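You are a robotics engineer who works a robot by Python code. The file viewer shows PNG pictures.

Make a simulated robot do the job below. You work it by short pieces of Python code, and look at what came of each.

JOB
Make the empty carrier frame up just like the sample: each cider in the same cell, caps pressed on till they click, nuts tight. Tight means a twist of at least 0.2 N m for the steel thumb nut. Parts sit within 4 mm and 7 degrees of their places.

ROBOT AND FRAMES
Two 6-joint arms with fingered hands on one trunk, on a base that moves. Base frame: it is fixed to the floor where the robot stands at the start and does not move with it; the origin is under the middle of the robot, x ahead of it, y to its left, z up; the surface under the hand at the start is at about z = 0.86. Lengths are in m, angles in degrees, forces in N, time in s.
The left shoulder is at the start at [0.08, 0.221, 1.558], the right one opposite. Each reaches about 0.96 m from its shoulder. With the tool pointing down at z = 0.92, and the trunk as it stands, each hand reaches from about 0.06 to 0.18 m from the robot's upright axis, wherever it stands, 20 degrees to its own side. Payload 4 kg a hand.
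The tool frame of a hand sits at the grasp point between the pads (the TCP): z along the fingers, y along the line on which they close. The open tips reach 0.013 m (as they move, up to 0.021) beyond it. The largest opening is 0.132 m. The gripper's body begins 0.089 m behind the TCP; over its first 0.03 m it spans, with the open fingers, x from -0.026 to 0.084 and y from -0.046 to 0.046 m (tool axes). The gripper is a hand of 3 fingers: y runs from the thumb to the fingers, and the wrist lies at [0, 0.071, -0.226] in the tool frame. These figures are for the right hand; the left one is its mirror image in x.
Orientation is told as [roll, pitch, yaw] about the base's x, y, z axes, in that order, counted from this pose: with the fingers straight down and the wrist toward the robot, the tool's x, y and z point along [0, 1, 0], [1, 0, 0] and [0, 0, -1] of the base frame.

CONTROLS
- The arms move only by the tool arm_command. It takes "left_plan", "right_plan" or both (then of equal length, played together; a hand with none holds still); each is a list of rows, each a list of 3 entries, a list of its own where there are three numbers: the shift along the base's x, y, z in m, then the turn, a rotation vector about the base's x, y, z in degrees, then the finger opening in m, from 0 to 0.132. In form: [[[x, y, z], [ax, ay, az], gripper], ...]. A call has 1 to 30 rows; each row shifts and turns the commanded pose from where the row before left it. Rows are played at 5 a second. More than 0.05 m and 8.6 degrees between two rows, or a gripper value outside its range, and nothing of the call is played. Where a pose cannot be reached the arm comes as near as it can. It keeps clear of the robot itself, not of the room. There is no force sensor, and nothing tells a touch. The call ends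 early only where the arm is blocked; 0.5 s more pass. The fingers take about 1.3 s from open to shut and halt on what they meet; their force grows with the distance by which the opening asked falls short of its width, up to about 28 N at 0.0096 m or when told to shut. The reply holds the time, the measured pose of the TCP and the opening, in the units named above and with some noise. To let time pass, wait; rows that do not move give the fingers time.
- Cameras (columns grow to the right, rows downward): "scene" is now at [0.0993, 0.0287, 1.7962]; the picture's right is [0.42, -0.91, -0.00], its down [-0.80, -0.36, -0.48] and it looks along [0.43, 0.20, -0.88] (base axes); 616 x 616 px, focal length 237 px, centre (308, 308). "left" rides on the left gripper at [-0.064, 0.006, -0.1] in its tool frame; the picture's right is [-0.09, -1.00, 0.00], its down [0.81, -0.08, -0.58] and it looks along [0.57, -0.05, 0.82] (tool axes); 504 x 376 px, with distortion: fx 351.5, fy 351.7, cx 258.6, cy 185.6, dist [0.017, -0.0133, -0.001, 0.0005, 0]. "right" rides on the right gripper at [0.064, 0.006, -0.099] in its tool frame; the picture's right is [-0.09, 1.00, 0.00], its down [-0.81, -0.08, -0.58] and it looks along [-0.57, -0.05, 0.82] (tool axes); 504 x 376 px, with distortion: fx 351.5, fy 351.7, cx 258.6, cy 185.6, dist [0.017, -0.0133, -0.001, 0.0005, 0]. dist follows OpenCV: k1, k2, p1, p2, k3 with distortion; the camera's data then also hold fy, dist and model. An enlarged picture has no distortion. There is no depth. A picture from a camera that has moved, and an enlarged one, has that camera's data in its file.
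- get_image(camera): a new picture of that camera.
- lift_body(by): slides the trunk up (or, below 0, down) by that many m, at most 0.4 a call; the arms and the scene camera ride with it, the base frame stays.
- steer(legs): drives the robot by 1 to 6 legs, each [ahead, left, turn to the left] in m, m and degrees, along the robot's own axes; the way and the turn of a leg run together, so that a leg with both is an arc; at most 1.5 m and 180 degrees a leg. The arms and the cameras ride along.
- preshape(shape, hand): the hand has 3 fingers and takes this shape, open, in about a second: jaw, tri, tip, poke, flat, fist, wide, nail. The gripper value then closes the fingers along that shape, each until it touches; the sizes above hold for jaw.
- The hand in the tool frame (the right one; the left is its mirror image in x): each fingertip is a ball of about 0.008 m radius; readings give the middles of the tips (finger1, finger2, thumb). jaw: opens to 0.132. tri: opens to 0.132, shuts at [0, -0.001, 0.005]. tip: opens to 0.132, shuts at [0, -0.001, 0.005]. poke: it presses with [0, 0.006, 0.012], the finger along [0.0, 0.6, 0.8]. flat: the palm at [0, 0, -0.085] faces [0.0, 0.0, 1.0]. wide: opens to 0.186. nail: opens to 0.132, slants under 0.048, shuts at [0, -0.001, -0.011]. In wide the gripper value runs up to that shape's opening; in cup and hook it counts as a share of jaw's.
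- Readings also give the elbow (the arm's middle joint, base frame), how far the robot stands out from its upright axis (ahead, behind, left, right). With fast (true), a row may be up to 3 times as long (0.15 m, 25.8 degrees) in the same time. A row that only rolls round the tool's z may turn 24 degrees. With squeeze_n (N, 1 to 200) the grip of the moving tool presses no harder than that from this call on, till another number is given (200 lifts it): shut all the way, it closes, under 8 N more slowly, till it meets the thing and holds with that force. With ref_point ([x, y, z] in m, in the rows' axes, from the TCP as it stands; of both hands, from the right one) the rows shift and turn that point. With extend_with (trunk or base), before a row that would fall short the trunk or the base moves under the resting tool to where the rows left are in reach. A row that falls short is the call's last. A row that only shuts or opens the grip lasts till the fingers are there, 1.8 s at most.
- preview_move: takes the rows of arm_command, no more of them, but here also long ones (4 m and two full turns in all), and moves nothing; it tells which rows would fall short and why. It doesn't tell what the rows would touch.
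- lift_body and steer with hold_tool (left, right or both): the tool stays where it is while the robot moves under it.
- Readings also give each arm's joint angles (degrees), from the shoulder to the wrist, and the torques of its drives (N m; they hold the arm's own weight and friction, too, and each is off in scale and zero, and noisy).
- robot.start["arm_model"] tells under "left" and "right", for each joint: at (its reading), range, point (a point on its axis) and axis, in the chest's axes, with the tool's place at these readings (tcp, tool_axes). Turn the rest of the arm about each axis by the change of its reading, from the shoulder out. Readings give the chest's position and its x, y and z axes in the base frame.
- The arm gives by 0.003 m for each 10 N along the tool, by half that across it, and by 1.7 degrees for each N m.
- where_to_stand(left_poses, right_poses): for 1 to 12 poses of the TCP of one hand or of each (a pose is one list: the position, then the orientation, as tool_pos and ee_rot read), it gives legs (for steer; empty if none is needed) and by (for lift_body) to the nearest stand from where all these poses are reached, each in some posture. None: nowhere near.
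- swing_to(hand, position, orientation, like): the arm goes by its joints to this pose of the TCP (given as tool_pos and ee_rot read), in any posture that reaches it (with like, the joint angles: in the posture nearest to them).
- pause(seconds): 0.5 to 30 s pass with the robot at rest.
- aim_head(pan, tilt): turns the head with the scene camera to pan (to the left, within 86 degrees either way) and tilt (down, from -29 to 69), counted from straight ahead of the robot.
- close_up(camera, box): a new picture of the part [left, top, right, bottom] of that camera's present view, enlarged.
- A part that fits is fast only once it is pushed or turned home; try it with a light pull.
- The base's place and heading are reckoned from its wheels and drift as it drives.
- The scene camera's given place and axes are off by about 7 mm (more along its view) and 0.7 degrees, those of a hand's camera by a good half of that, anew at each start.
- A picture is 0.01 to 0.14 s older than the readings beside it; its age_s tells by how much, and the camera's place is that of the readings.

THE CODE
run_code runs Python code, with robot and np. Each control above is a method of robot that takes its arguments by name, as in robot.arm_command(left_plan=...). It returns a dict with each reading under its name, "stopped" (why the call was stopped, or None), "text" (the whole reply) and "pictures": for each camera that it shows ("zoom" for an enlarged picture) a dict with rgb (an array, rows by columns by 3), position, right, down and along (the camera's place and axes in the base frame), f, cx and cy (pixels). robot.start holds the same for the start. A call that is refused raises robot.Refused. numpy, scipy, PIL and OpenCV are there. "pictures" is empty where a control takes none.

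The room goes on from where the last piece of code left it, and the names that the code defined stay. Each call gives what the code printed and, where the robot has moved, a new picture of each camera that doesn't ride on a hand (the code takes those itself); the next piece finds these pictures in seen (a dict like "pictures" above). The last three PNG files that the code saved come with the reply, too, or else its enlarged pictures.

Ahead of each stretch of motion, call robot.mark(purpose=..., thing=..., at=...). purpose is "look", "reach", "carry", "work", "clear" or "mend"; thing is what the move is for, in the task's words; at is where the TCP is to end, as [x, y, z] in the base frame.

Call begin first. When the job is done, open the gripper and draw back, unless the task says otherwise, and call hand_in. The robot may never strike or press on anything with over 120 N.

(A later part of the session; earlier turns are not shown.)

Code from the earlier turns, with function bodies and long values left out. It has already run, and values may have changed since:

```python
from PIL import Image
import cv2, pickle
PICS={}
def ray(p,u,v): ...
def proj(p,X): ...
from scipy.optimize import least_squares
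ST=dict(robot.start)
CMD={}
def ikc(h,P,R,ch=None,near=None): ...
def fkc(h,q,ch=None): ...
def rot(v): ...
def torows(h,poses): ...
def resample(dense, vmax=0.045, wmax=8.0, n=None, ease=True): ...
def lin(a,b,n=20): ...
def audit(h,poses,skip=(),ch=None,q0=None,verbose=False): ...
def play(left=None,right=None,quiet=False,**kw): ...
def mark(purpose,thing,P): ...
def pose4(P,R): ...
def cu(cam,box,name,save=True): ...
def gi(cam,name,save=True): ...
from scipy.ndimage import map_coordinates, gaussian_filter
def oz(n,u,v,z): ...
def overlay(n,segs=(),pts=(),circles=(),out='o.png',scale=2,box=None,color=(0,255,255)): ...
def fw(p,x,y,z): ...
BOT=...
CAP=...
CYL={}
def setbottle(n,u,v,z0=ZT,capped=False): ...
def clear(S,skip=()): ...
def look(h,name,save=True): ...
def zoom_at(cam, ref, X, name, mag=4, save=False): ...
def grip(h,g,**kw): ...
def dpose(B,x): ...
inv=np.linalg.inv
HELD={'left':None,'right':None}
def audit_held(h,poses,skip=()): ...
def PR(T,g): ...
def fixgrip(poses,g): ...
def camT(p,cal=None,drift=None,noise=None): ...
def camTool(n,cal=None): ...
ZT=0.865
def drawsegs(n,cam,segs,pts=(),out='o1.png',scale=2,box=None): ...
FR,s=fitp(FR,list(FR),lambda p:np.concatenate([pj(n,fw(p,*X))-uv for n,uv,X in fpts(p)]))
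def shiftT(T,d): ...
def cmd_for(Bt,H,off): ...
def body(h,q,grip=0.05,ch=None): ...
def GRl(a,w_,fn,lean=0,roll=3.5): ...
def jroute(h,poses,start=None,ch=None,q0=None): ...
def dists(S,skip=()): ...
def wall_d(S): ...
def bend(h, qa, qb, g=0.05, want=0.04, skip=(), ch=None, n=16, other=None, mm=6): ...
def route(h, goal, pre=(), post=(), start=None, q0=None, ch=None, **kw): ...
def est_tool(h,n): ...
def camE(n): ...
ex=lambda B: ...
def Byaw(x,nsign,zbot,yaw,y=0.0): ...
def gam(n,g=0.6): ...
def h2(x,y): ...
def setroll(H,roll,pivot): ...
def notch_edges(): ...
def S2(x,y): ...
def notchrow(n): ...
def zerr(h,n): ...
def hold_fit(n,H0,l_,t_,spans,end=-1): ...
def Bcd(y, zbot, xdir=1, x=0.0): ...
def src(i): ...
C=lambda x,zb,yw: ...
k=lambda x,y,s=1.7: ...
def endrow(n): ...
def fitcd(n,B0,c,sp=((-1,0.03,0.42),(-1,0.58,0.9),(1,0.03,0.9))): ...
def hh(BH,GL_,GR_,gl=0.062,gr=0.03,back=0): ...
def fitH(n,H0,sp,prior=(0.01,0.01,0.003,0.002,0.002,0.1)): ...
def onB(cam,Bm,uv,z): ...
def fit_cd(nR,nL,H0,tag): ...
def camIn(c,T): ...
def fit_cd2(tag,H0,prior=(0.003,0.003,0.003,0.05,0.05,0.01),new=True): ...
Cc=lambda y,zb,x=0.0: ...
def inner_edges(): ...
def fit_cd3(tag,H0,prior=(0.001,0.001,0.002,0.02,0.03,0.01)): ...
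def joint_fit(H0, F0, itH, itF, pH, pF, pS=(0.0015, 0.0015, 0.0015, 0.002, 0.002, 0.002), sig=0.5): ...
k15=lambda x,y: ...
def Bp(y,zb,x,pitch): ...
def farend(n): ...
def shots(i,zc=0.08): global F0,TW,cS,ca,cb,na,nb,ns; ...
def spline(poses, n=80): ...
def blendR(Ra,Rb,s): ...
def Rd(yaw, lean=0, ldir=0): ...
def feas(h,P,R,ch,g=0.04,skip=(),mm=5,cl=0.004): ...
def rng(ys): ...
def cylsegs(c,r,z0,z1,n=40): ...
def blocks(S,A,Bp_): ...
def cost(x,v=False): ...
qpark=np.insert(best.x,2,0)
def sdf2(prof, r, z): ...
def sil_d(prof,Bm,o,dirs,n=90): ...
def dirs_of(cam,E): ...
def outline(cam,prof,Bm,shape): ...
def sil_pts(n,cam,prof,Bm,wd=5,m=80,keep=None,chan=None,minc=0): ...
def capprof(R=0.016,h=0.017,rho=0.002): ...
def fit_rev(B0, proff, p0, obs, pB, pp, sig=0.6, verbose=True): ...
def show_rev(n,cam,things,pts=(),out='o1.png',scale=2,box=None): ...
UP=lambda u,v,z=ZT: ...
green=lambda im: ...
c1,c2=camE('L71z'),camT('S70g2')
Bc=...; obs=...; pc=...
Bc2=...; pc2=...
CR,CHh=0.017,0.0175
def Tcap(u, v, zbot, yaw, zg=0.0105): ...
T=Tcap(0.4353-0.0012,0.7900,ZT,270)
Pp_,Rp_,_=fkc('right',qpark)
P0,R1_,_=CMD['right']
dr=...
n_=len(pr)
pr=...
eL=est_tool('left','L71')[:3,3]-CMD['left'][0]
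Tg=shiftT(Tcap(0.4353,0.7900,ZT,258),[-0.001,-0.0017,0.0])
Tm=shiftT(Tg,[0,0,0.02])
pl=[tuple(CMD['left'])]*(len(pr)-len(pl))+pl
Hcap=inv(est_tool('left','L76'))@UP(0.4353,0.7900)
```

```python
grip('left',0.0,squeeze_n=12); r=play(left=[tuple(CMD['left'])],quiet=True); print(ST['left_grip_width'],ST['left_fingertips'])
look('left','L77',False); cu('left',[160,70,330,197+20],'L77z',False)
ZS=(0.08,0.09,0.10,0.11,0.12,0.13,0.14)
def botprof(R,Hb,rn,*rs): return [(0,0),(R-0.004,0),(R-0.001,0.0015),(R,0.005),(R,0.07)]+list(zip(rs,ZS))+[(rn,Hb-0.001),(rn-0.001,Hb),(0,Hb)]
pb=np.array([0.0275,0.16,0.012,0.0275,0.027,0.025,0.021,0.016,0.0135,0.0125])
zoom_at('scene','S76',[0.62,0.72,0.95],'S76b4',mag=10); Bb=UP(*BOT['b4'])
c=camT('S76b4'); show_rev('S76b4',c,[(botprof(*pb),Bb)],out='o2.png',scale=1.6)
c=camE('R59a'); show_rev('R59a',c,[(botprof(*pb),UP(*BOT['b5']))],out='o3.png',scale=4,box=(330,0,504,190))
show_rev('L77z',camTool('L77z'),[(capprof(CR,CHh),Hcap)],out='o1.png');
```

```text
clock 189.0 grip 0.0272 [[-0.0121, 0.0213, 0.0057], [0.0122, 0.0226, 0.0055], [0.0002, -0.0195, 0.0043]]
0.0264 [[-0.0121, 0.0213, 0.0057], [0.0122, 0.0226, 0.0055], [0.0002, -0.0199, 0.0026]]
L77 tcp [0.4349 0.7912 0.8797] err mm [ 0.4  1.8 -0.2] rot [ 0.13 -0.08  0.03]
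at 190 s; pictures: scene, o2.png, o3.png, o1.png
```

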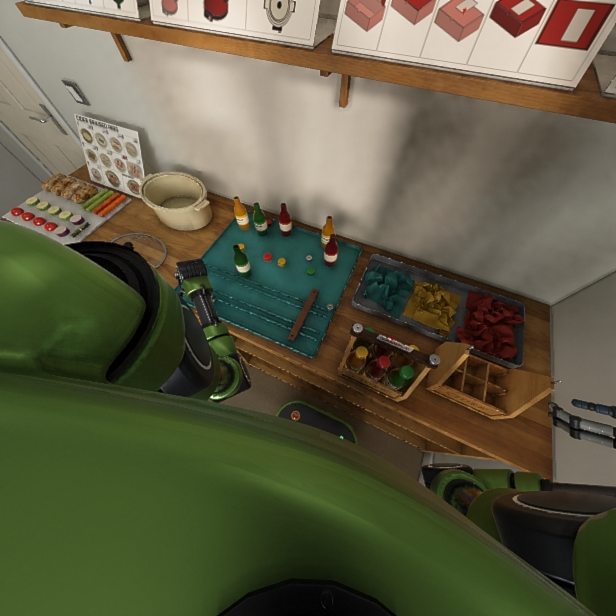

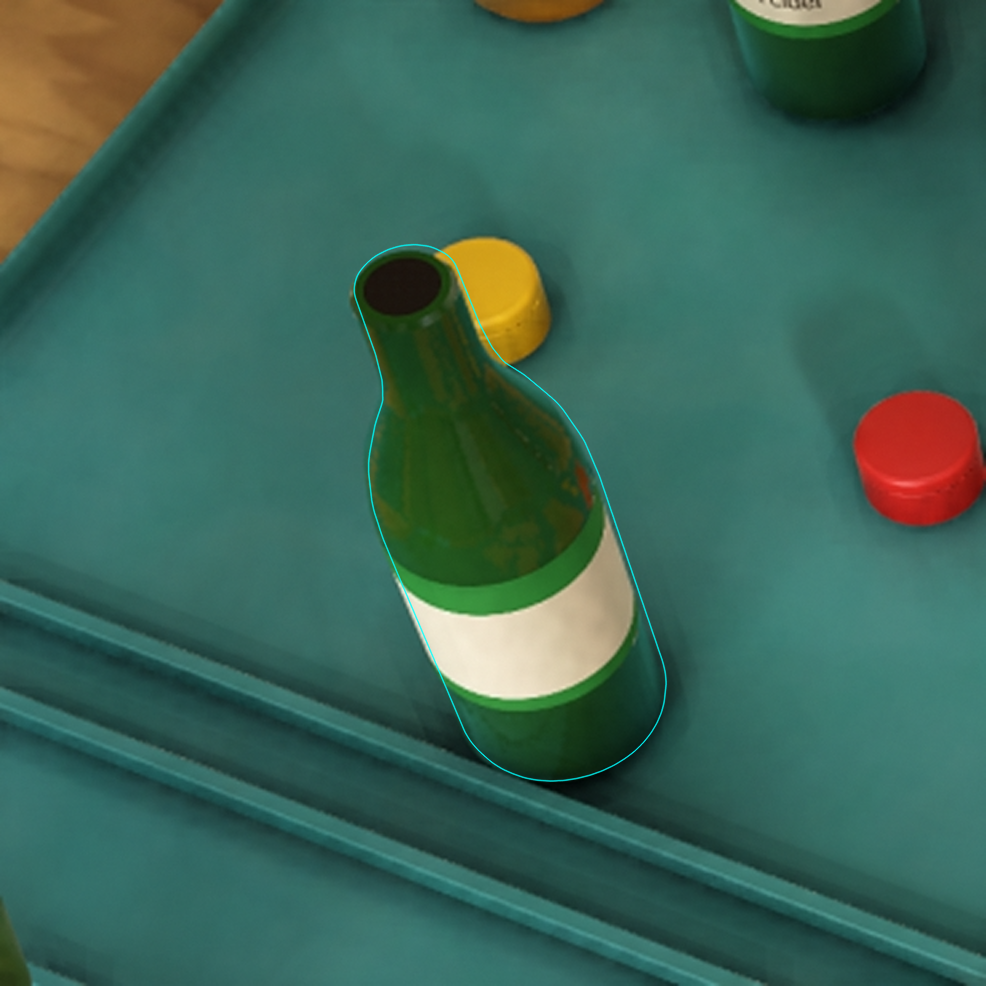

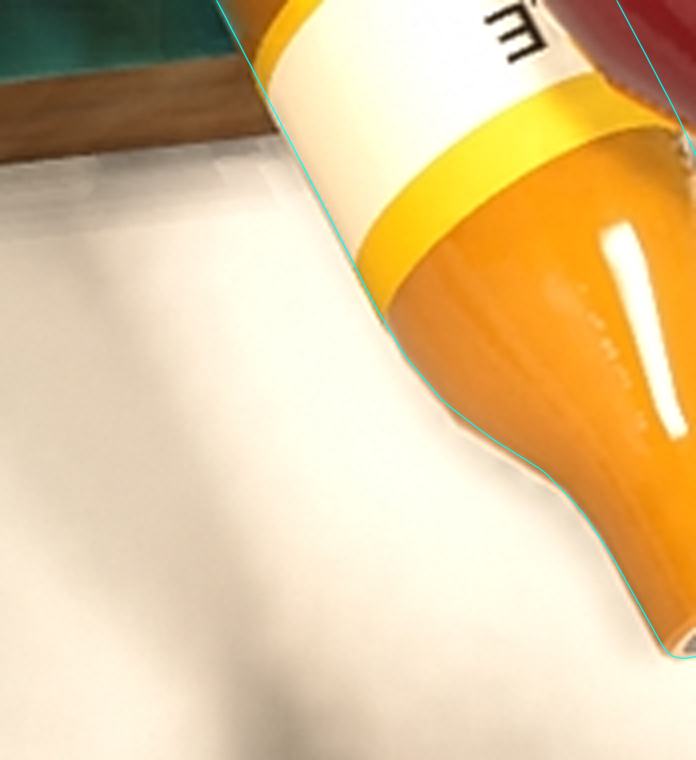

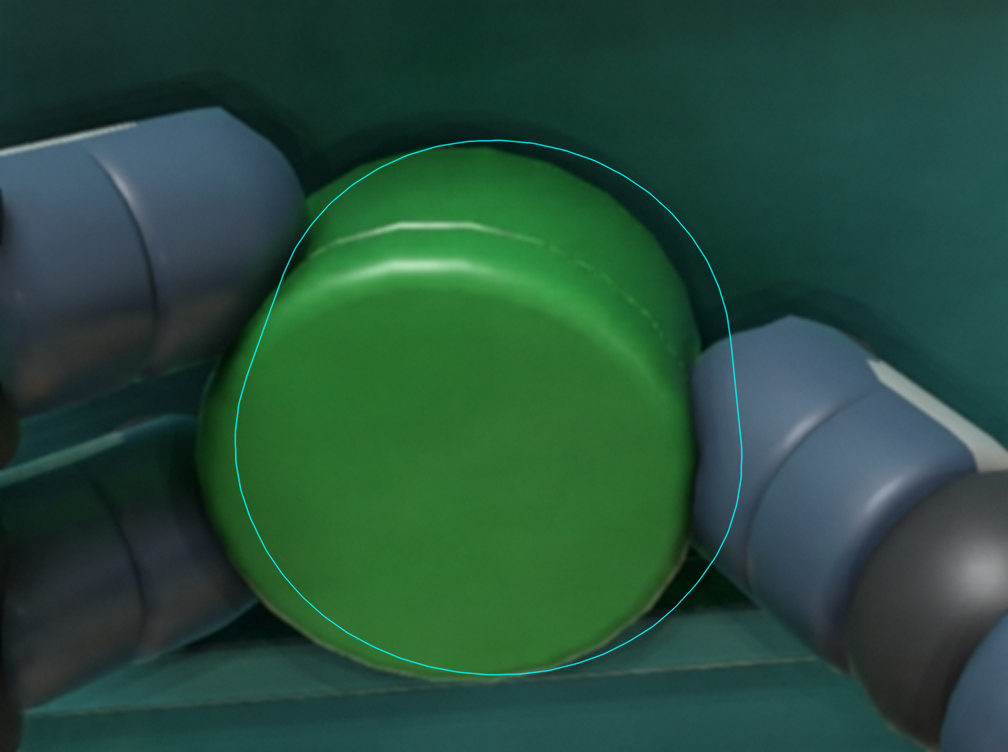

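```python
c=camT('S76b4'); pp=(0.001,0.002,0.001)+(0.0015,)*7; Bb=UP(*BOT['b4'])
for wd in(7,3):
    E=sil_pts('S76b4',c,botprof(*pb),Bb,wd,m=140,minc=4); Bb,pb=fit_rev(Bb,botprof,pb,[(c,E)],(0.004,0.004,0.0003,1e-4,1e-4,1e-4),pp)
print(Bb[:3,3]); show_rev('S76b4',c,[(botprof(*pb),Bb)],pts=E,out='o2.png',scale=1.6)
c=camTool('L77z'); Hcap=shiftT(Hcap,[0,0.0026,0])
def capkeep(cam,Hc_):
    c0=proj(cam,(Hc_@[0,0,0.009,1])[:3]); return lambda p:abs(p[1]-c0[1])>0.75*abs(p[0]-c0[0])
for wd in(10,4):
    E=sil_pts('L77z',c,capprof(CR,CHh),Hcap,wd,m=80,keep=capkeep(c,Hcap),chan=green); Hcap,_=fit_rev(Hcap,capprof,(CR,CHh),[(c,E)],(0.003,0.003,0.0007,0.04,0.04,1e-4),(1e-4,2e-4))
print(Hcap); show_rev('L77z',c,[(capprof(CR,CHh),Hcap)],pts=E,out='o1.png');
```

```text
shift [-2.7 -1.5 -0. ] tilt [-0. -0.] sd [0.4 0.5 0.3] [0.01 0.01] prof mm [ 26.6 160.9  12.2  26.5  26.9  24.8  19.2  17.2  13.   12.2] res [1.03]
shift [-0.3 -0.2 -0. ] tilt [-0. -0.] sd [0.4 0.4 0.3] [0.01 0.01] prof mm [ 26.6 161.3  12.2  26.5  27.   25.1  19.7  17.5  13.   12.2] res [0.76]
[0.6171 0.7197 0.865 ]
shift [0.5 0.1 0.1] tilt [0.03 0.02] sd [0.3 0.1 0.5] [0.52 0.33] prof mm [17.  17.5] res [0.19]
shift [ 0.1  0.  -0.1] tilt [ 0.17 -0.04] sd [0.3 0.1 0.5] [0.51 0.29] prof mm [17.  17.5] res [0.22]
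[[ 0.9782 -0.2078  0.0008  0.0014]
 [-0.2077 -0.9778  0.0277  0.0024]
 [-0.005  -0.0273 -0.9996  0.0148]
 [ 0.      0.      0.      1.    ]]
at 190 s; pictures: o2.png, o1.png
```

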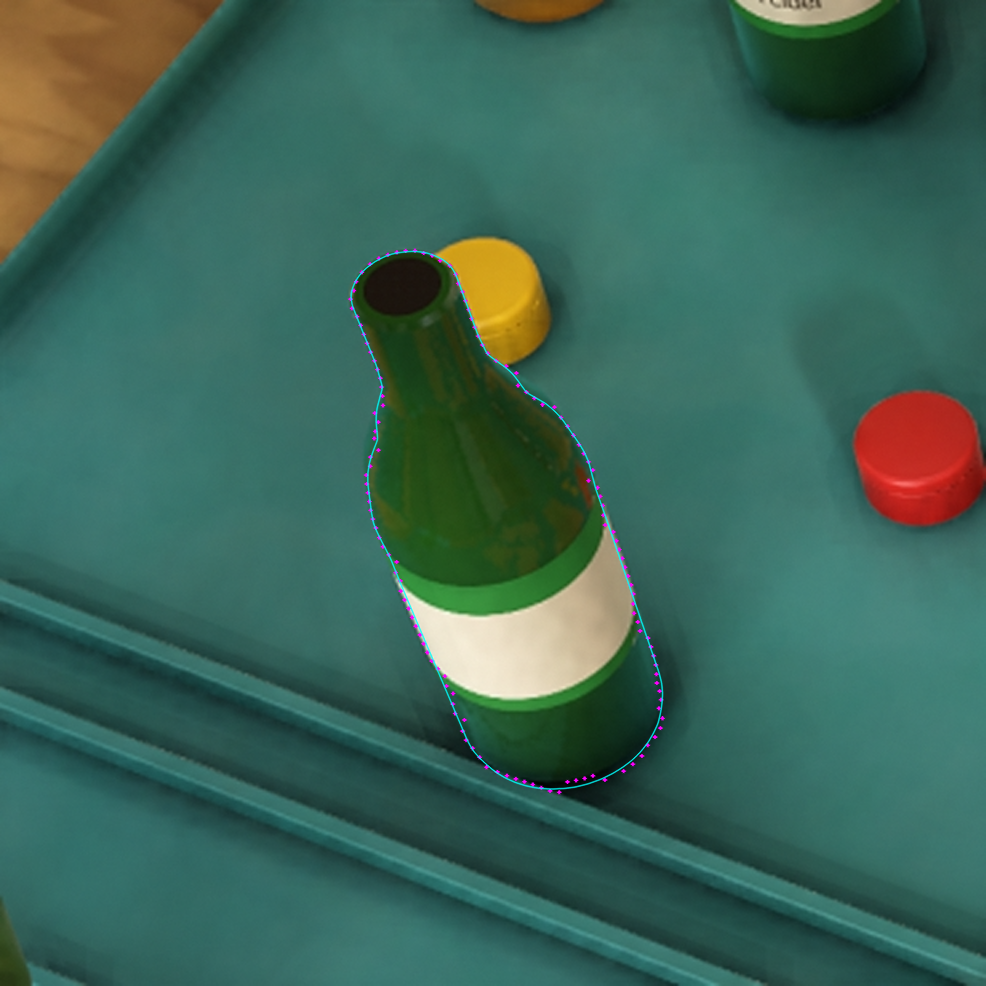

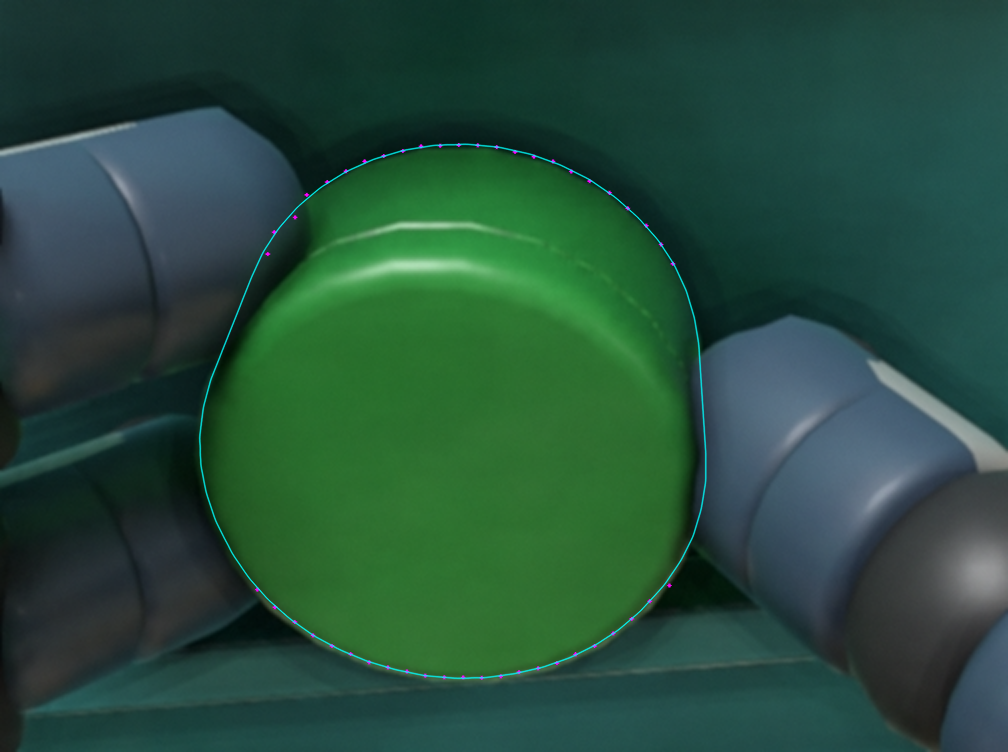

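```python
HB=0.161; pb=np.array([0.0268,HB,0.0122,0.0268,0.0268,0.025,0.0208,0.0165,0.0133,0.0124]); BOT['b4']=(0.618,0.7205); setbottle('b4',*BOT['b4']); CYL.pop('g2')
def Thold(Hh_,u,v,z,yaw):
    # tool pose at this yaw that puts the held round thing upright with its foot at (u,v,z)
    R=Rd(yaw); ax=R@Hh_[:3,2]; cr=np.cross(ax,[0,0,1.]); R=rot(np.degrees(np.arcsin(np.linalg.norm(cr)))*cr/max(np.linalg.norm(cr),1e-9))@R
    return pose4(np.array([u,v,z])-R@Hh_[:3,3],R)
def cap_spheres(Hh_): return np.array([[*(Hh_@[0.009*np.cos(a),0.009*np.sin(a),0.008,1])[:3],0.009] for a in np.linspace(0,2*np.pi,6,endpoint=False)])
HELD['left']=cap_spheres(Hcap); OFFL=np.array([0.0005,0.0005,0.0003])
Th=shiftT(Thold(Hcap,*BOT['b4'],ZT+HB+0.012,236),-OFFL); P0,R0_,_=CMD['left']; Ph,Rh=Th[:3,3],Th[:3,:3]
dl=spline([(P0,R0_,0.0),(P0+[0.001,0,0.025],R0_,0.0),(P0+(Ph-P0)*[0.35,0.35,0.72],blendR(R0_,Rh,0.5),0.0),(Ph+[-0.04,0.015,0.012],Rh,0.0),(Ph+[-0.006,0.002,0.008],Rh,0.0),(Ph,Rh,0.0)])
pl=[(P0+[0,0,0.004],R0_,0.0)]+resample(dl,vmax=0.035)+[(Ph,Rh,0.0)]; audit('left',pl); audit_held('left',pl); print(np.round([p[0] for p in pl],3).tolist())
mark('carry','green cap',Ph-[0,0,0.027]); r=play(left=pl); look('left','L78',False); cu('left',[140,0,375,175+45],'L78z',False)
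gi('scene','S78',False); zoom_at('scene','S78',[0.618,0.72,1.01],'S78z',mag=12)
TW=est_tool('left','L78'); Bb=UP(*BOT['b4'])
show_rev(gam('L78',0.8),camE('L78'),[(capprof(CR,CHh),TW@Hcap),(botprof(*pb),Bb)],out='o1.png')
show_rev('S78z',camT('S78z'),[(capprof(CR,CHh),TW@Hcap),(botprof(*pb),Bb)],out='o2.png',scale=1.6);
```

```text
left 12 rows; joint margin (np.float64(9.0), 8) max dq 4.4 clear ((0.005, 'table', 26), 0) q end [  31.   26.    0.   98.  -16.  -88. -159.]
left held clear ((0.003, 'table', 5), 0) [0.003, 0.016, 0.048, 0.077, 0.102, 0.083, 0.07, 0.051, 0.037, 0.028, 0.019, 0.019]
[[0.435, 0.789, 0.884], [0.435, 0.789, 0.897], [0.442, 0.788, 0.929], [0.458, 0.781, 0.957], [0.479, 0.774, 0.982], [0.501, 0.766, 1.006], [0.522, 0.758, 1.03], [0.546, 0.749, 1.052], [0.575, 0.739, 1.064], [0.606, 0.727, 1.062], [0.618, 0.723, 1.052], [0.618, 0.723, 1.052]]
left P [0.6164 0.7236 1.0522] rpy [   0.    -1.6 -123.9] err mm [-1.4  0.5 -0.3] rot [0.  0.  0.1] grip 0.0257 q [31.1, 25.2, 0.0, 99.6, -15.2, -89.1, -159.6] tq [0.32, 13.26, 0.01, 6.63, -0.12, 0.27, 0.06]
L78 tcp [0.6167 0.7258 1.0514] err mm [-1.1  2.6 -1. ] rot [ 0.01 -0.01  0.06]
at 192 s; pictures: scene, o1.png, o2.png
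```

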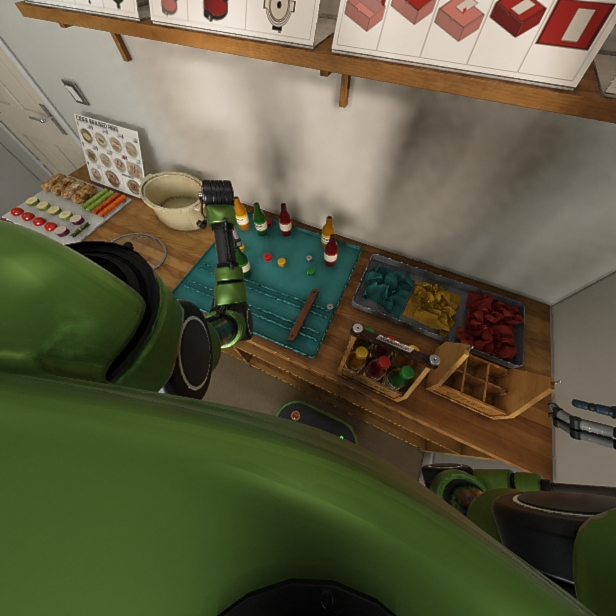

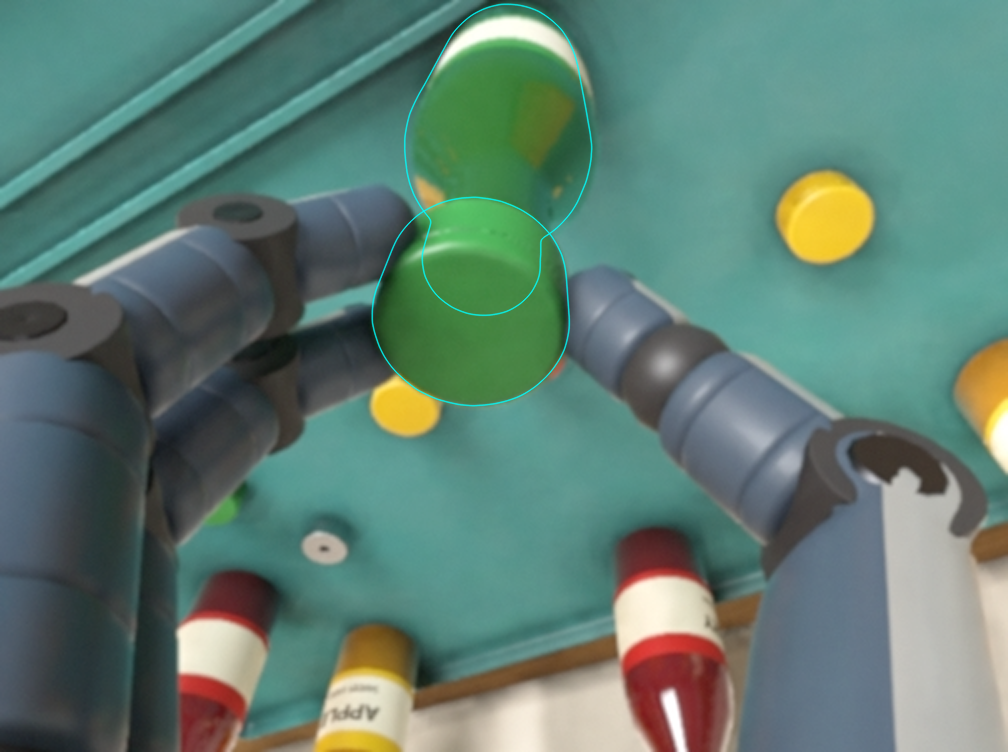

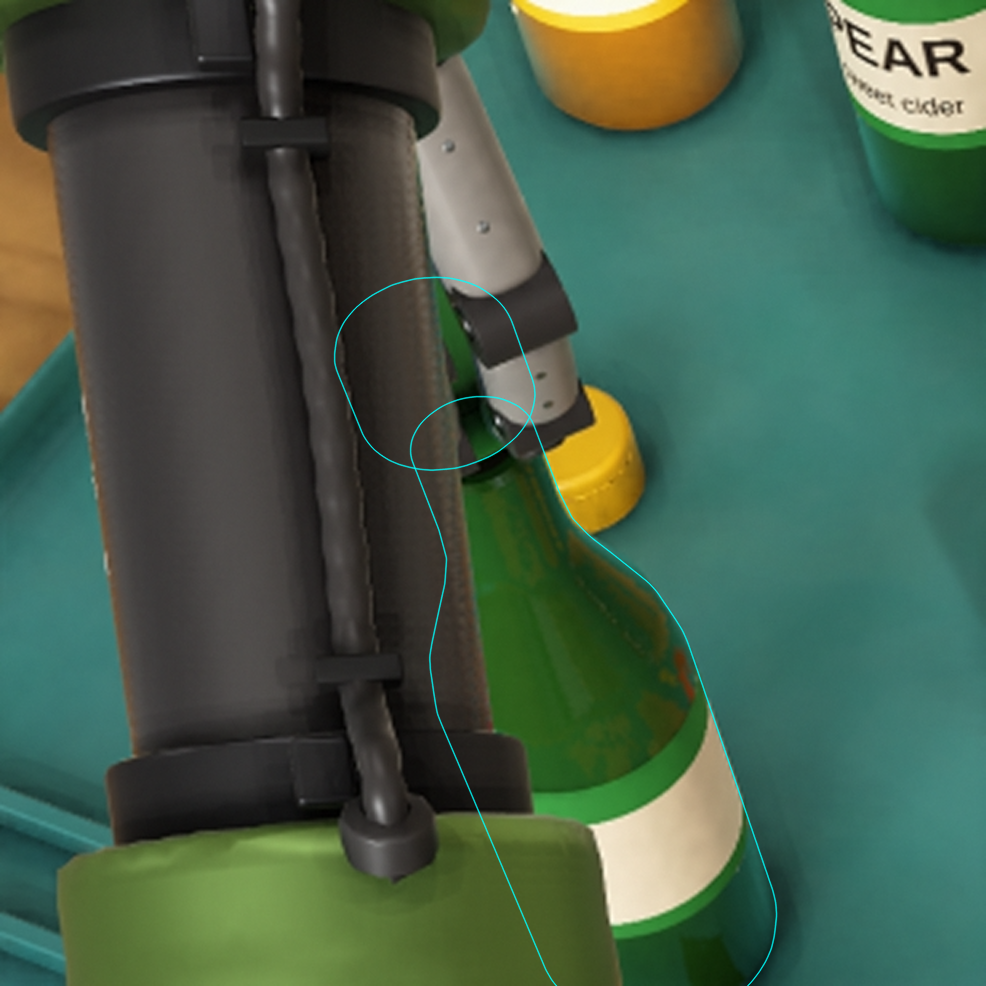

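```python
def ring_pts(n,cam,Bm,r,z,wd=4,span=65,m=30,chan=None):
    Bi=inv(Bm); o_=(Bi@np.r_[cam['position'],1])[:3]; a0=np.arctan2(o_[1],o_[0]); im=PICS[n]['rgb'].astype(float); out=[]; s=np.arange(-wd-2,wd+2.01,0.25)
    if chan is not None: im=chan(im)[...,None]
    for a in a0+np.radians(np.linspace(-span,span,m)):
        p,q=[proj(cam,(Bm@[r*np.cos(b),r*np.sin(b),z,1])[:3]) for b in(a,a+0.02)]; d=(q-p)/np.linalg.norm(q-p); nn=np.array([-d[1],d[0]])
        if not(3<p[0]<im.shape[1]-4 and 3<p[1]<im.shape[0]-4): continue
        pr_=np.mean([[map_coordinates(im[...,k_],[(p+d*e)[1]+s*nn[1],(p+d*e)[0]+s*nn[0]],order=1,mode='nearest') for k_ in range(im.shape[2])] for e in(-1,0,1)],0)
        gr=np.linalg.norm(gaussian_filter(pr_,(0,3.2),order=(0,1)),axis=0); gr[np.abs(s)>wd]=0; out.append(p+nn*s[gr.argmax()])
    return np.array(out)
def ring_res(cam,Bm,r,z,E):
    a=np.linspace(0,2*np.pi,181); C_=proj(cam,(Bm@np.c_[r*np.cos(a),r*np.sin(a),np.full(181,z),np.ones(181)].T).T[:,:3]); d=C_[1:]-C_[:-1]; mid=(C_[1:]+C_[:-1])/2
    i=np.linalg.norm(E[:,None]-mid[None],axis=2).argmin(1); X=E-C_[i]; return (X[:,0]*d[i,1]-X[:,1]*d[i,0])/np.linalg.norm(d[i],axis=1)
def zon(n,cam,Bm,r,uv):
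    o,d=ray(cam,*uv); o_=(inv(Bm)@np.r_[o,1])[:3]; d_=inv(Bm)[:3,:3]@d; a=d_[:2]@d_[:2]; b=o_[:2]@d_[:2]; c_=o_[:2]@o_[:2]-r*r; return (o_+d_*(-b-np.sqrt(b*b-a*c_))/a)[2]
k16=lambda x,y:k(x,y,1.6); c=camT('S76b4'); Bb=UP(0.6175,0.720)
print('rings',[round(zon('S76b4',c,Bb,0.027,k16(*p)),4) for p in((520,712),(520,699),(480,615),(475,586))])
cu('left',[170,0,330,120],'L78b',False); c=camE('L78b'); Bb=UP(*BOT['b4'])
im=show_rev(gam('L78b',0.8),c,[(botprof(*pb),Bb)],out='o1.png')
a=np.linspace(0,2*np.pi,60); drawsegs('L78b_',c,[np.c_[Bb[0,3]+0.027*np.cos(a),Bb[1,3]+0.027*np.sin(a),np.full(60,ZT+z)] for z in(0.0315,0.069)],out='o2.png');
```

```text
rings [np.float64(0.0358), np.float64(0.0412), np.float64(0.0751), np.float64(0.0863)]
at 192 s; pictures: o1.png, o2.png
```

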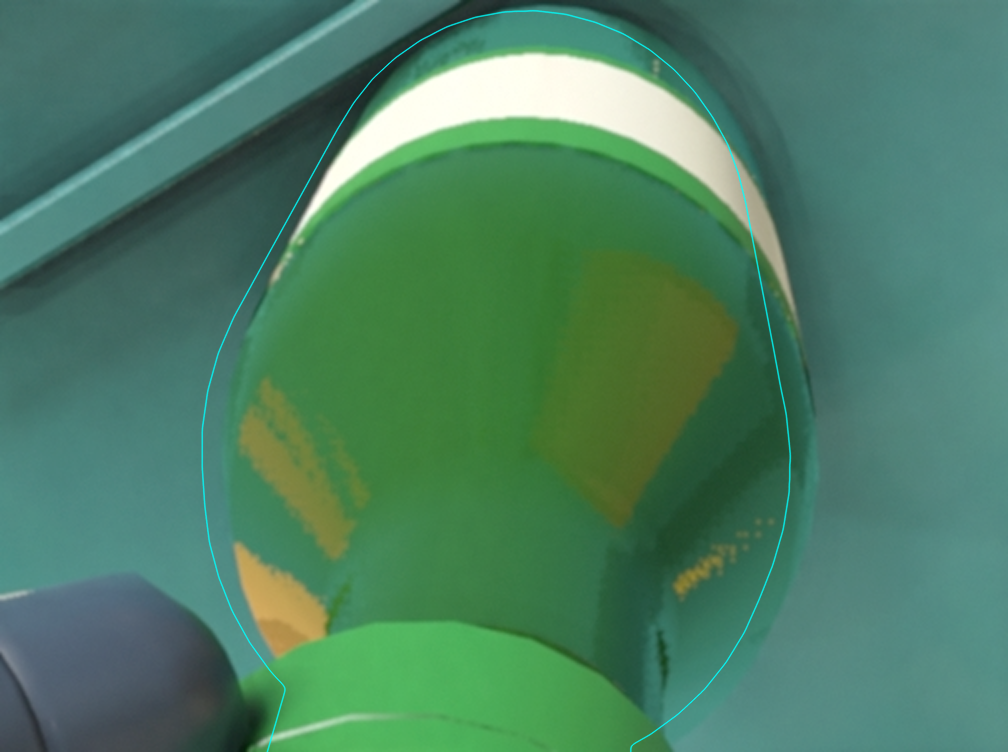

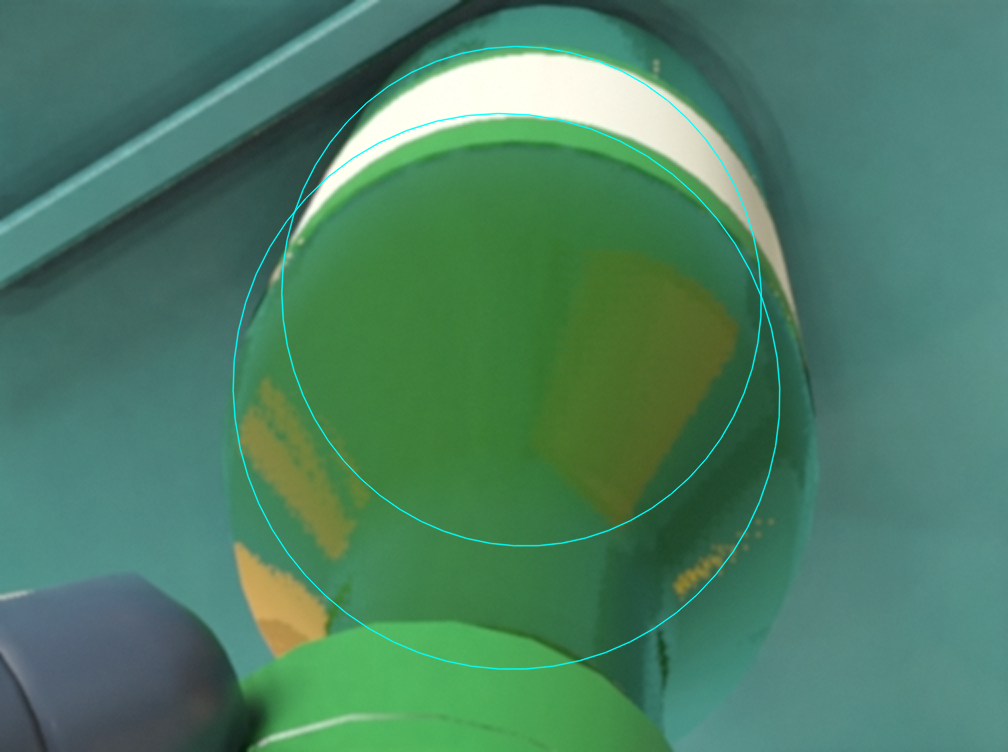

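```python
white=lambda im:im.min(-1)
def fit_bottle(B0,views,pbb,rings,free=False,pB=(0.004,0.004,0.0004,0.001,0.001,1e-4),poff=0.0006,sig=0.6,verbose=True):
    # views: (camera, outline points, [points of the lower white edge, points of the upper white edge]); rings: (radius, z low, z high)
    Dd=[(c,dirs_of(c,E) if len(E) else None,Rg_) for c,E,Rg_ in views]; nv=len(views)
    def un(x):
        p_=np.array(pbb).copy(); rg=np.array(rings).copy()
        if free: p_[0]+=x[-5]; p_[3:5]+=x[-5]; p_[1]+=x[-4]; rg+=x[-3:]
        return p_,rg
    def res(x):
        p_,rg=un(x); pf=botprof(*p_); out=[]
        for i,(c,d,Rg_) in enumerate(Dd):
            Bm=dpose(B0,x[:6])
            if i: Bm=shiftT(Bm,x[3+3*i:6+3*i])
            if d is not None: s,tb=sil_d(pf,Bm,c['position'],d); out.append(s/tb*c['f']*0.6)
            for z,E in zip(rg[1:],Rg_):
                if len(E): out.append(ring_res(c,Bm,rg[0],z,E))
        return out
    pri=np.r_[pB,[poff]*(3*nv-3),[0.001,0.002,0.001,0.004,0.004] if free else []]
    f=lambda x:np.concatenate([r_/sig/np.sqrt(max(1,len(r_)/12)) for r_ in res(x)]+[x/pri])
    s=least_squares(f,np.zeros(len(pri)),loss='soft_l1',x_scale=0.001,jac=lambda x:np.array([(f(x+2e-5*e)-f(x-2e-5*e))/4e-5 for e in np.eye(len(x))]).T,max_nfev=12); sd=np.sqrt(np.diag(np.linalg.inv(s.jac.T@s.jac)))
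    if verbose: print('shift',np.round(s.x[:3]*1000,1),'tilt',np.round(np.degrees(s.x[3:5]),2),'sd',np.round(sd[:3]*1000,1),np.round(np.degrees(sd[3:5]),2),'offs',np.round(s.x[6:3+3*nv]*1000,1),'res',[round(float(np.median(np.abs(r_))),2) for r_ in res(s.x)])
    return (dpose(B0,s.x[:6]),*un(s.x))
def bview(n,c,Bm,wd,keep=None,span=60,minc=4):
    rp=[ring_pts(n,c,Bm,RING[0],z,wd,span,chan=white) for z in RING[1:]]
    if keep is not None: rp=[np.array([p for p in E if keep(p)]) for E in rp]
    return (c,sil_pts(n,c,botprof(*pb),Bm,wd,m=110,keep=keep,minc=minc),rp)
RING=np.array([0.027,0.038,0.072]); cL=camE('L78b'); cS=camT('S76b4'); Bb=UP(0.6195,0.722)
for wd in(8,3):
    V=[bview('L78b',cL,Bb,wd,keep=lambda p:p[1]<270),bview('S76b4',cS,Bb,wd)]
    Bb,pb2,RING=fit_bottle(Bb,V,pb,RING,free=True,poff=0.001); pb=pb2; print(Bb[:3,3],pb[:3],RING)
show_rev('L78b_',cL,[(botprof(*pb),Bb)],pts=np.concatenate([V[0][1]]+V[0][2]),out='o1.png'); show_rev('S76b4',cS,[(botprof(*pb),Bb)],pts=np.concatenate([V[1][1]]+V[1][2]),out='o2.png',scale=1.6)
c=camTool('L78z')
for wd in(6,3):
    E=sil_pts('L78z',c,capprof(CR,CHh),Hcap,wd,m=80,keep=capkeep(c,Hcap)); Hcap,_=fit_rev(Hcap,capprof,(CR,CHh),[(c,E)],(0.002,0.002,0.0005,0.03,0.03,1e-4),(1e-4,1e-4))
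print(Hcap); show_rev('L78z',c,[(capprof(CR,CHh),Hcap)],pts=E,out='o3.png'); print('cap on bottle',(inv(Bb)@TW@Hcap)[:3,2:])
```

```text
shift [-0.8  0.7 -0.2] tilt [ 0.02 -0.03] sd [0.2 0.1 0.4] [0.05 0.06] offs [-0.3 -1.5 -1.4] res [1.12, 0.16, 0.22, 0.61, 0.07, 0.08]
[0.6187 0.7227 0.8648] [0.0266 0.161  0.0122] [0.0273 0.0417 0.0756]
shift [ 0.1 -0.1 -0.1] tilt [0.02 0.  ] sd [0.1 0.1 0.4] [0.05 0.05] offs [-0.2 -0.6 -0.5] res [0.62, 0.13, 0.24, 0.61, 0.25, 0.24]
[0.6188 0.7227 0.8647] [0.0267 0.1604 0.0122] [0.0274 0.041  0.075 ]
shift [ 0.3  0.2 -0.2] tilt [ 0.15 -0.17] sd [0.3 0.1 0.4] [0.8  0.46] prof mm [16.9 17.5] res [0.21]
shift [ 0.1 -0.  -0.2] tilt [0.08 0.12] sd [0.2 0.1 0.4] [0.79 0.42] prof mm [17.  17.5] res [0.2]
[[ 0.9782 -0.2078  0.0009  0.0018]
 [-0.2077 -0.9777  0.0318  0.0021]
 [-0.0058 -0.0313 -0.9995  0.0152]
 [ 0.      0.      0.      1.    ]]
cap on bottle [[-0.0014 -0.0021]
 [-0.0031 -0.001 ]
 [ 1.      0.172 ]]
at 192 s; pictures: o1.png, o2.png, o3.png
```

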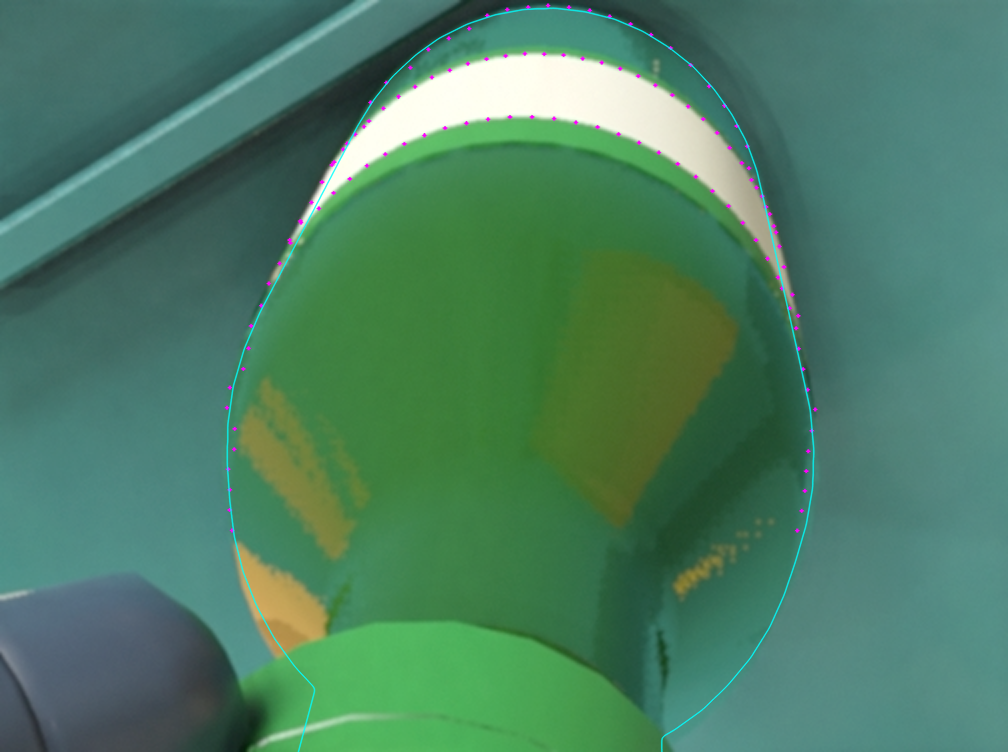

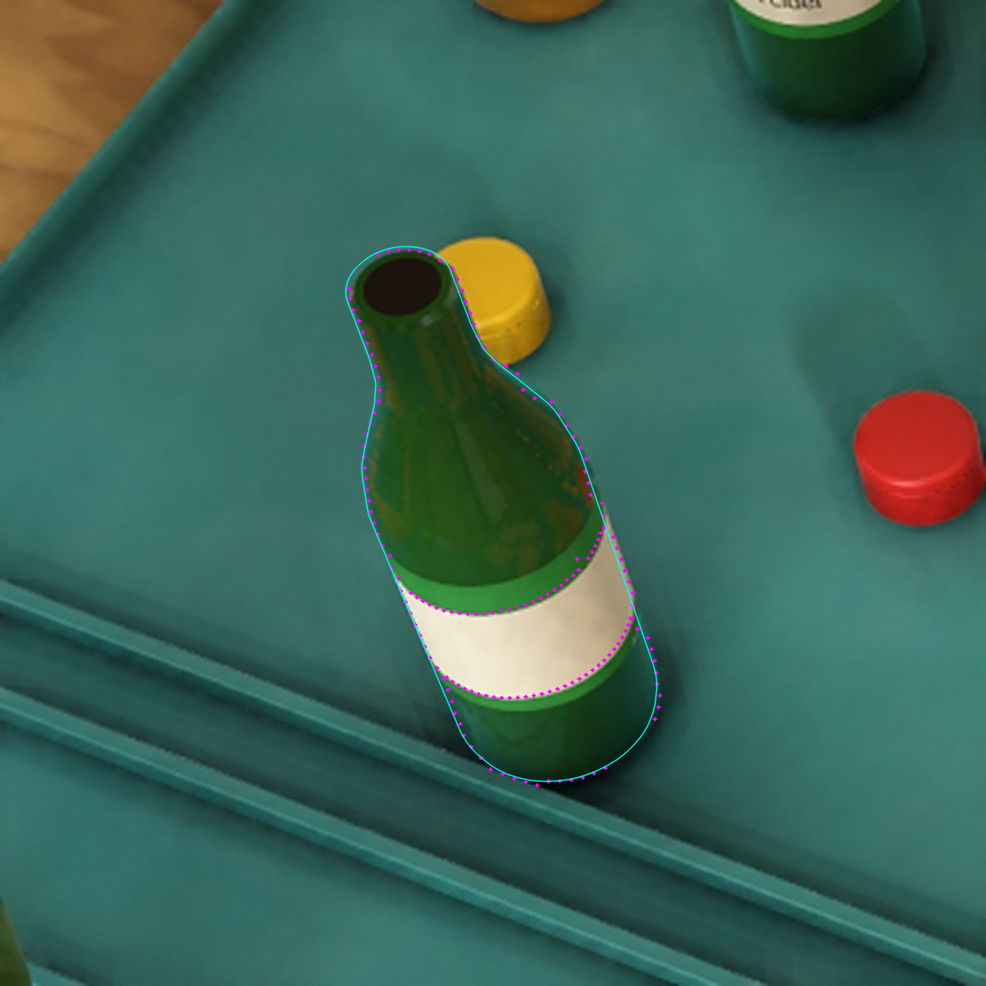

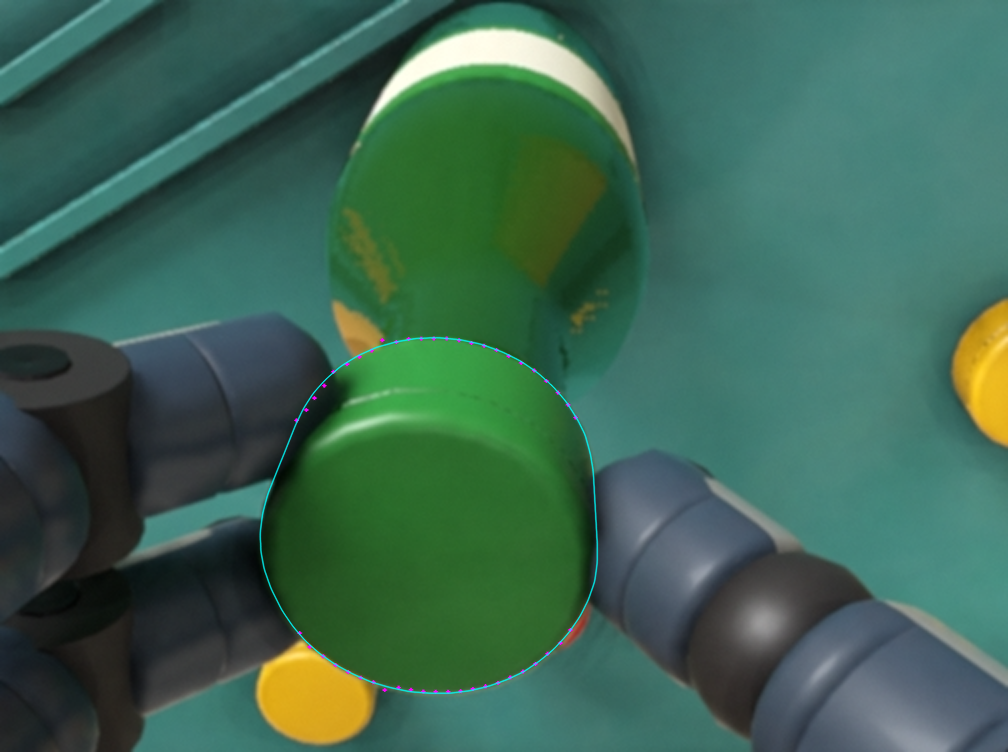

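```python
BOT['b4']=(Bb[0,3],Bb[1,3]); P0,R0_,_=CMD['left']; e0=TW[:3,3]-P0; rel=(inv(Bb)@TW@Hcap)[:3,3]; Pc=P0-[rel[0],rel[1],0]; zc=rel[2]
mark('work','green cap',Pc+[0,0,0.146-zc])
r=play(left=[(Pc+[0,0,z-zc],R0_,0.0) for z in(0.169,0.164,0.160,0.157)]); e=zerr('left','L79'); print(e0,e)
def capcheck(i,h='left',chan=None,out='o1.png'):
    n=f'{h[0].upper()}{i}'; cu(h,[140,0,375,220] if h=='left' else [150,0,385,220],n+'z',False); c=camTool(n+'z'); Hc_=Hcap; TW_=est_tool(h,n)
    for wd in(8,3):
        E=sil_pts(n+'z',c,capprof(CR,CHh),Hc_,wd,m=80,keep=capkeep(c,Hc_),chan=chan); Hc_,_=fit_rev(Hc_,capprof,(CR,CHh),[(c,E)],(0.002,0.002,0.002,0.03,0.03,1e-4),(5e-5,1e-4),verbose=wd==3)
    cE=camE(n+'z'); Bq=Bb; yc=proj(c,(Hc_@[0,0,0,1])[:3])[1]-0.017*c['f']/0.13*0.85
    for wd in(8,3):
        V=[bview(n+'z',cE,Bq,wd,keep=lambda p:p[1]<yc-25)]; Bq,_,_=fit_bottle(Bq,V,pb,RING,pB=(0.004,0.004,0.001,0.002,0.002,1e-4),verbose=wd==3)
    rel=inv(Bq)@TW_@Hc_; print('cap in hand',Hc_[:3,3],'bottle',Bq[:3,3],'cap on bottle',rel[:3,3],'tilt',np.round(np.degrees(rel[:2,2]),1))
    show_rev(gam(n+'z',0.8),cE,[(capprof(CR,CHh),TW_@Hc_),(botprof(*pb),Bq)],out=out); return Hc_,Bq
Hc_,Bq=capcheck(79)
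```

```text
left P [0.6203 0.7248 1.0378] rpy [   0.    -1.6 -123.9] err mm [0.4 0.7 0.3] rot [0.  0.  0.1] grip 0.0257 q [30.9, 24.5, 0.0, 97.9, -15.3, -86.9, -158.8] tq [0.05, 12.84, 0.21, 6.26, -0.31, 0.29, 0.04]
L79 tcp [0.6194 0.7244 1.0374] err mm [-0.5  0.3 -0.1] rot [-0.06 -0.02 -0.06]
[-0.0013  0.0016 -0.0007] [-0.0001  0.0005  0.0001]
shift [ 0.1  0.1 -0.1] tilt [ 0.42 -0.18] sd [0.2 0.1 0.4] [0.74 0.44] prof mm [17.  17.5] res [0.21]
shift [-0.   0.1  0.4] tilt [0.02 0.05] sd [0.1 0.1 0.8] [0.1 0.1] offs [] res [0.95, 0.13, 0.42]
cap in hand [0.0019 0.002  0.0155] bottle [0.6186 0.7227 0.8655] cap on bottle [ 0.0015 -0.001   0.1566] tilt [-0.5 -0.6]
at 194 s; pictures: scene, o1.png
```

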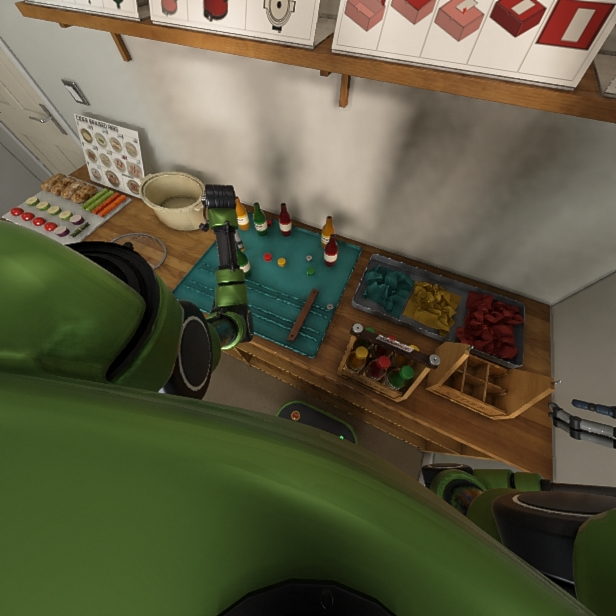

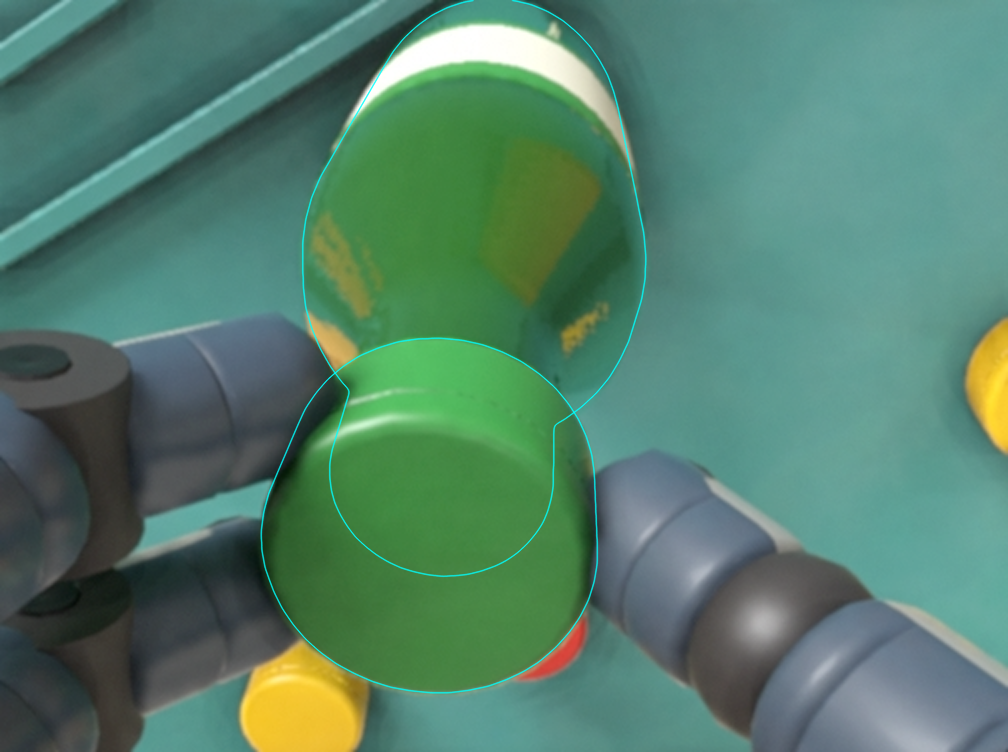

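```python
Hcap=Hc_; Pc=Pc+[-0.0012,0.0008,0]
r=play(left=[(Pc+[0,0,z-zc],R0_,0.0) for z in(0.155,0.151,0.147,0.144)]); e=zerr('left','L80'); print(e)
Hc_,Bq=capcheck(80)
```

```text
left P [0.6193 0.7258 1.0272] rpy [   0.1   -1.5 -123.9] err mm [0.6 0.9 2.7] rot [ 0.  -0.1  0.1] grip 0.0255 q [31.1, 23.8, 0.0, 97.1, -15.2, -85.3, -158.6] tq [-0.35, 11.77, 0.31, 6.52, -0.24, 0.31, 0.13]
L80 tcp [0.6189 0.7268 1.027 ] err mm [0.2 1.9 2.5] rot [-0.08  0.01 -0.  ]
[0.0004 0.0014 0.0026]
shift [ 0.   0.  -0.1] tilt [-0.04 -0.08] sd [0.2 0.1 0.4] [0.78 0.36] prof mm [17.  17.5] res [0.18]
shift [-0.1  0.1  0.6] tilt [0.01 0.04] sd [0.1 0.1 0.9] [0.1 0.1] offs [] res [0.87, 0.23, 0.28]
cap in hand [0.0018 0.002  0.0149] bottle [0.6186 0.7232 0.8662] cap on bottle [0.0006 0.0001 0.1461] tilt [-0.6 -0.6]
at 195 s; pictures: scene, o1.png
```

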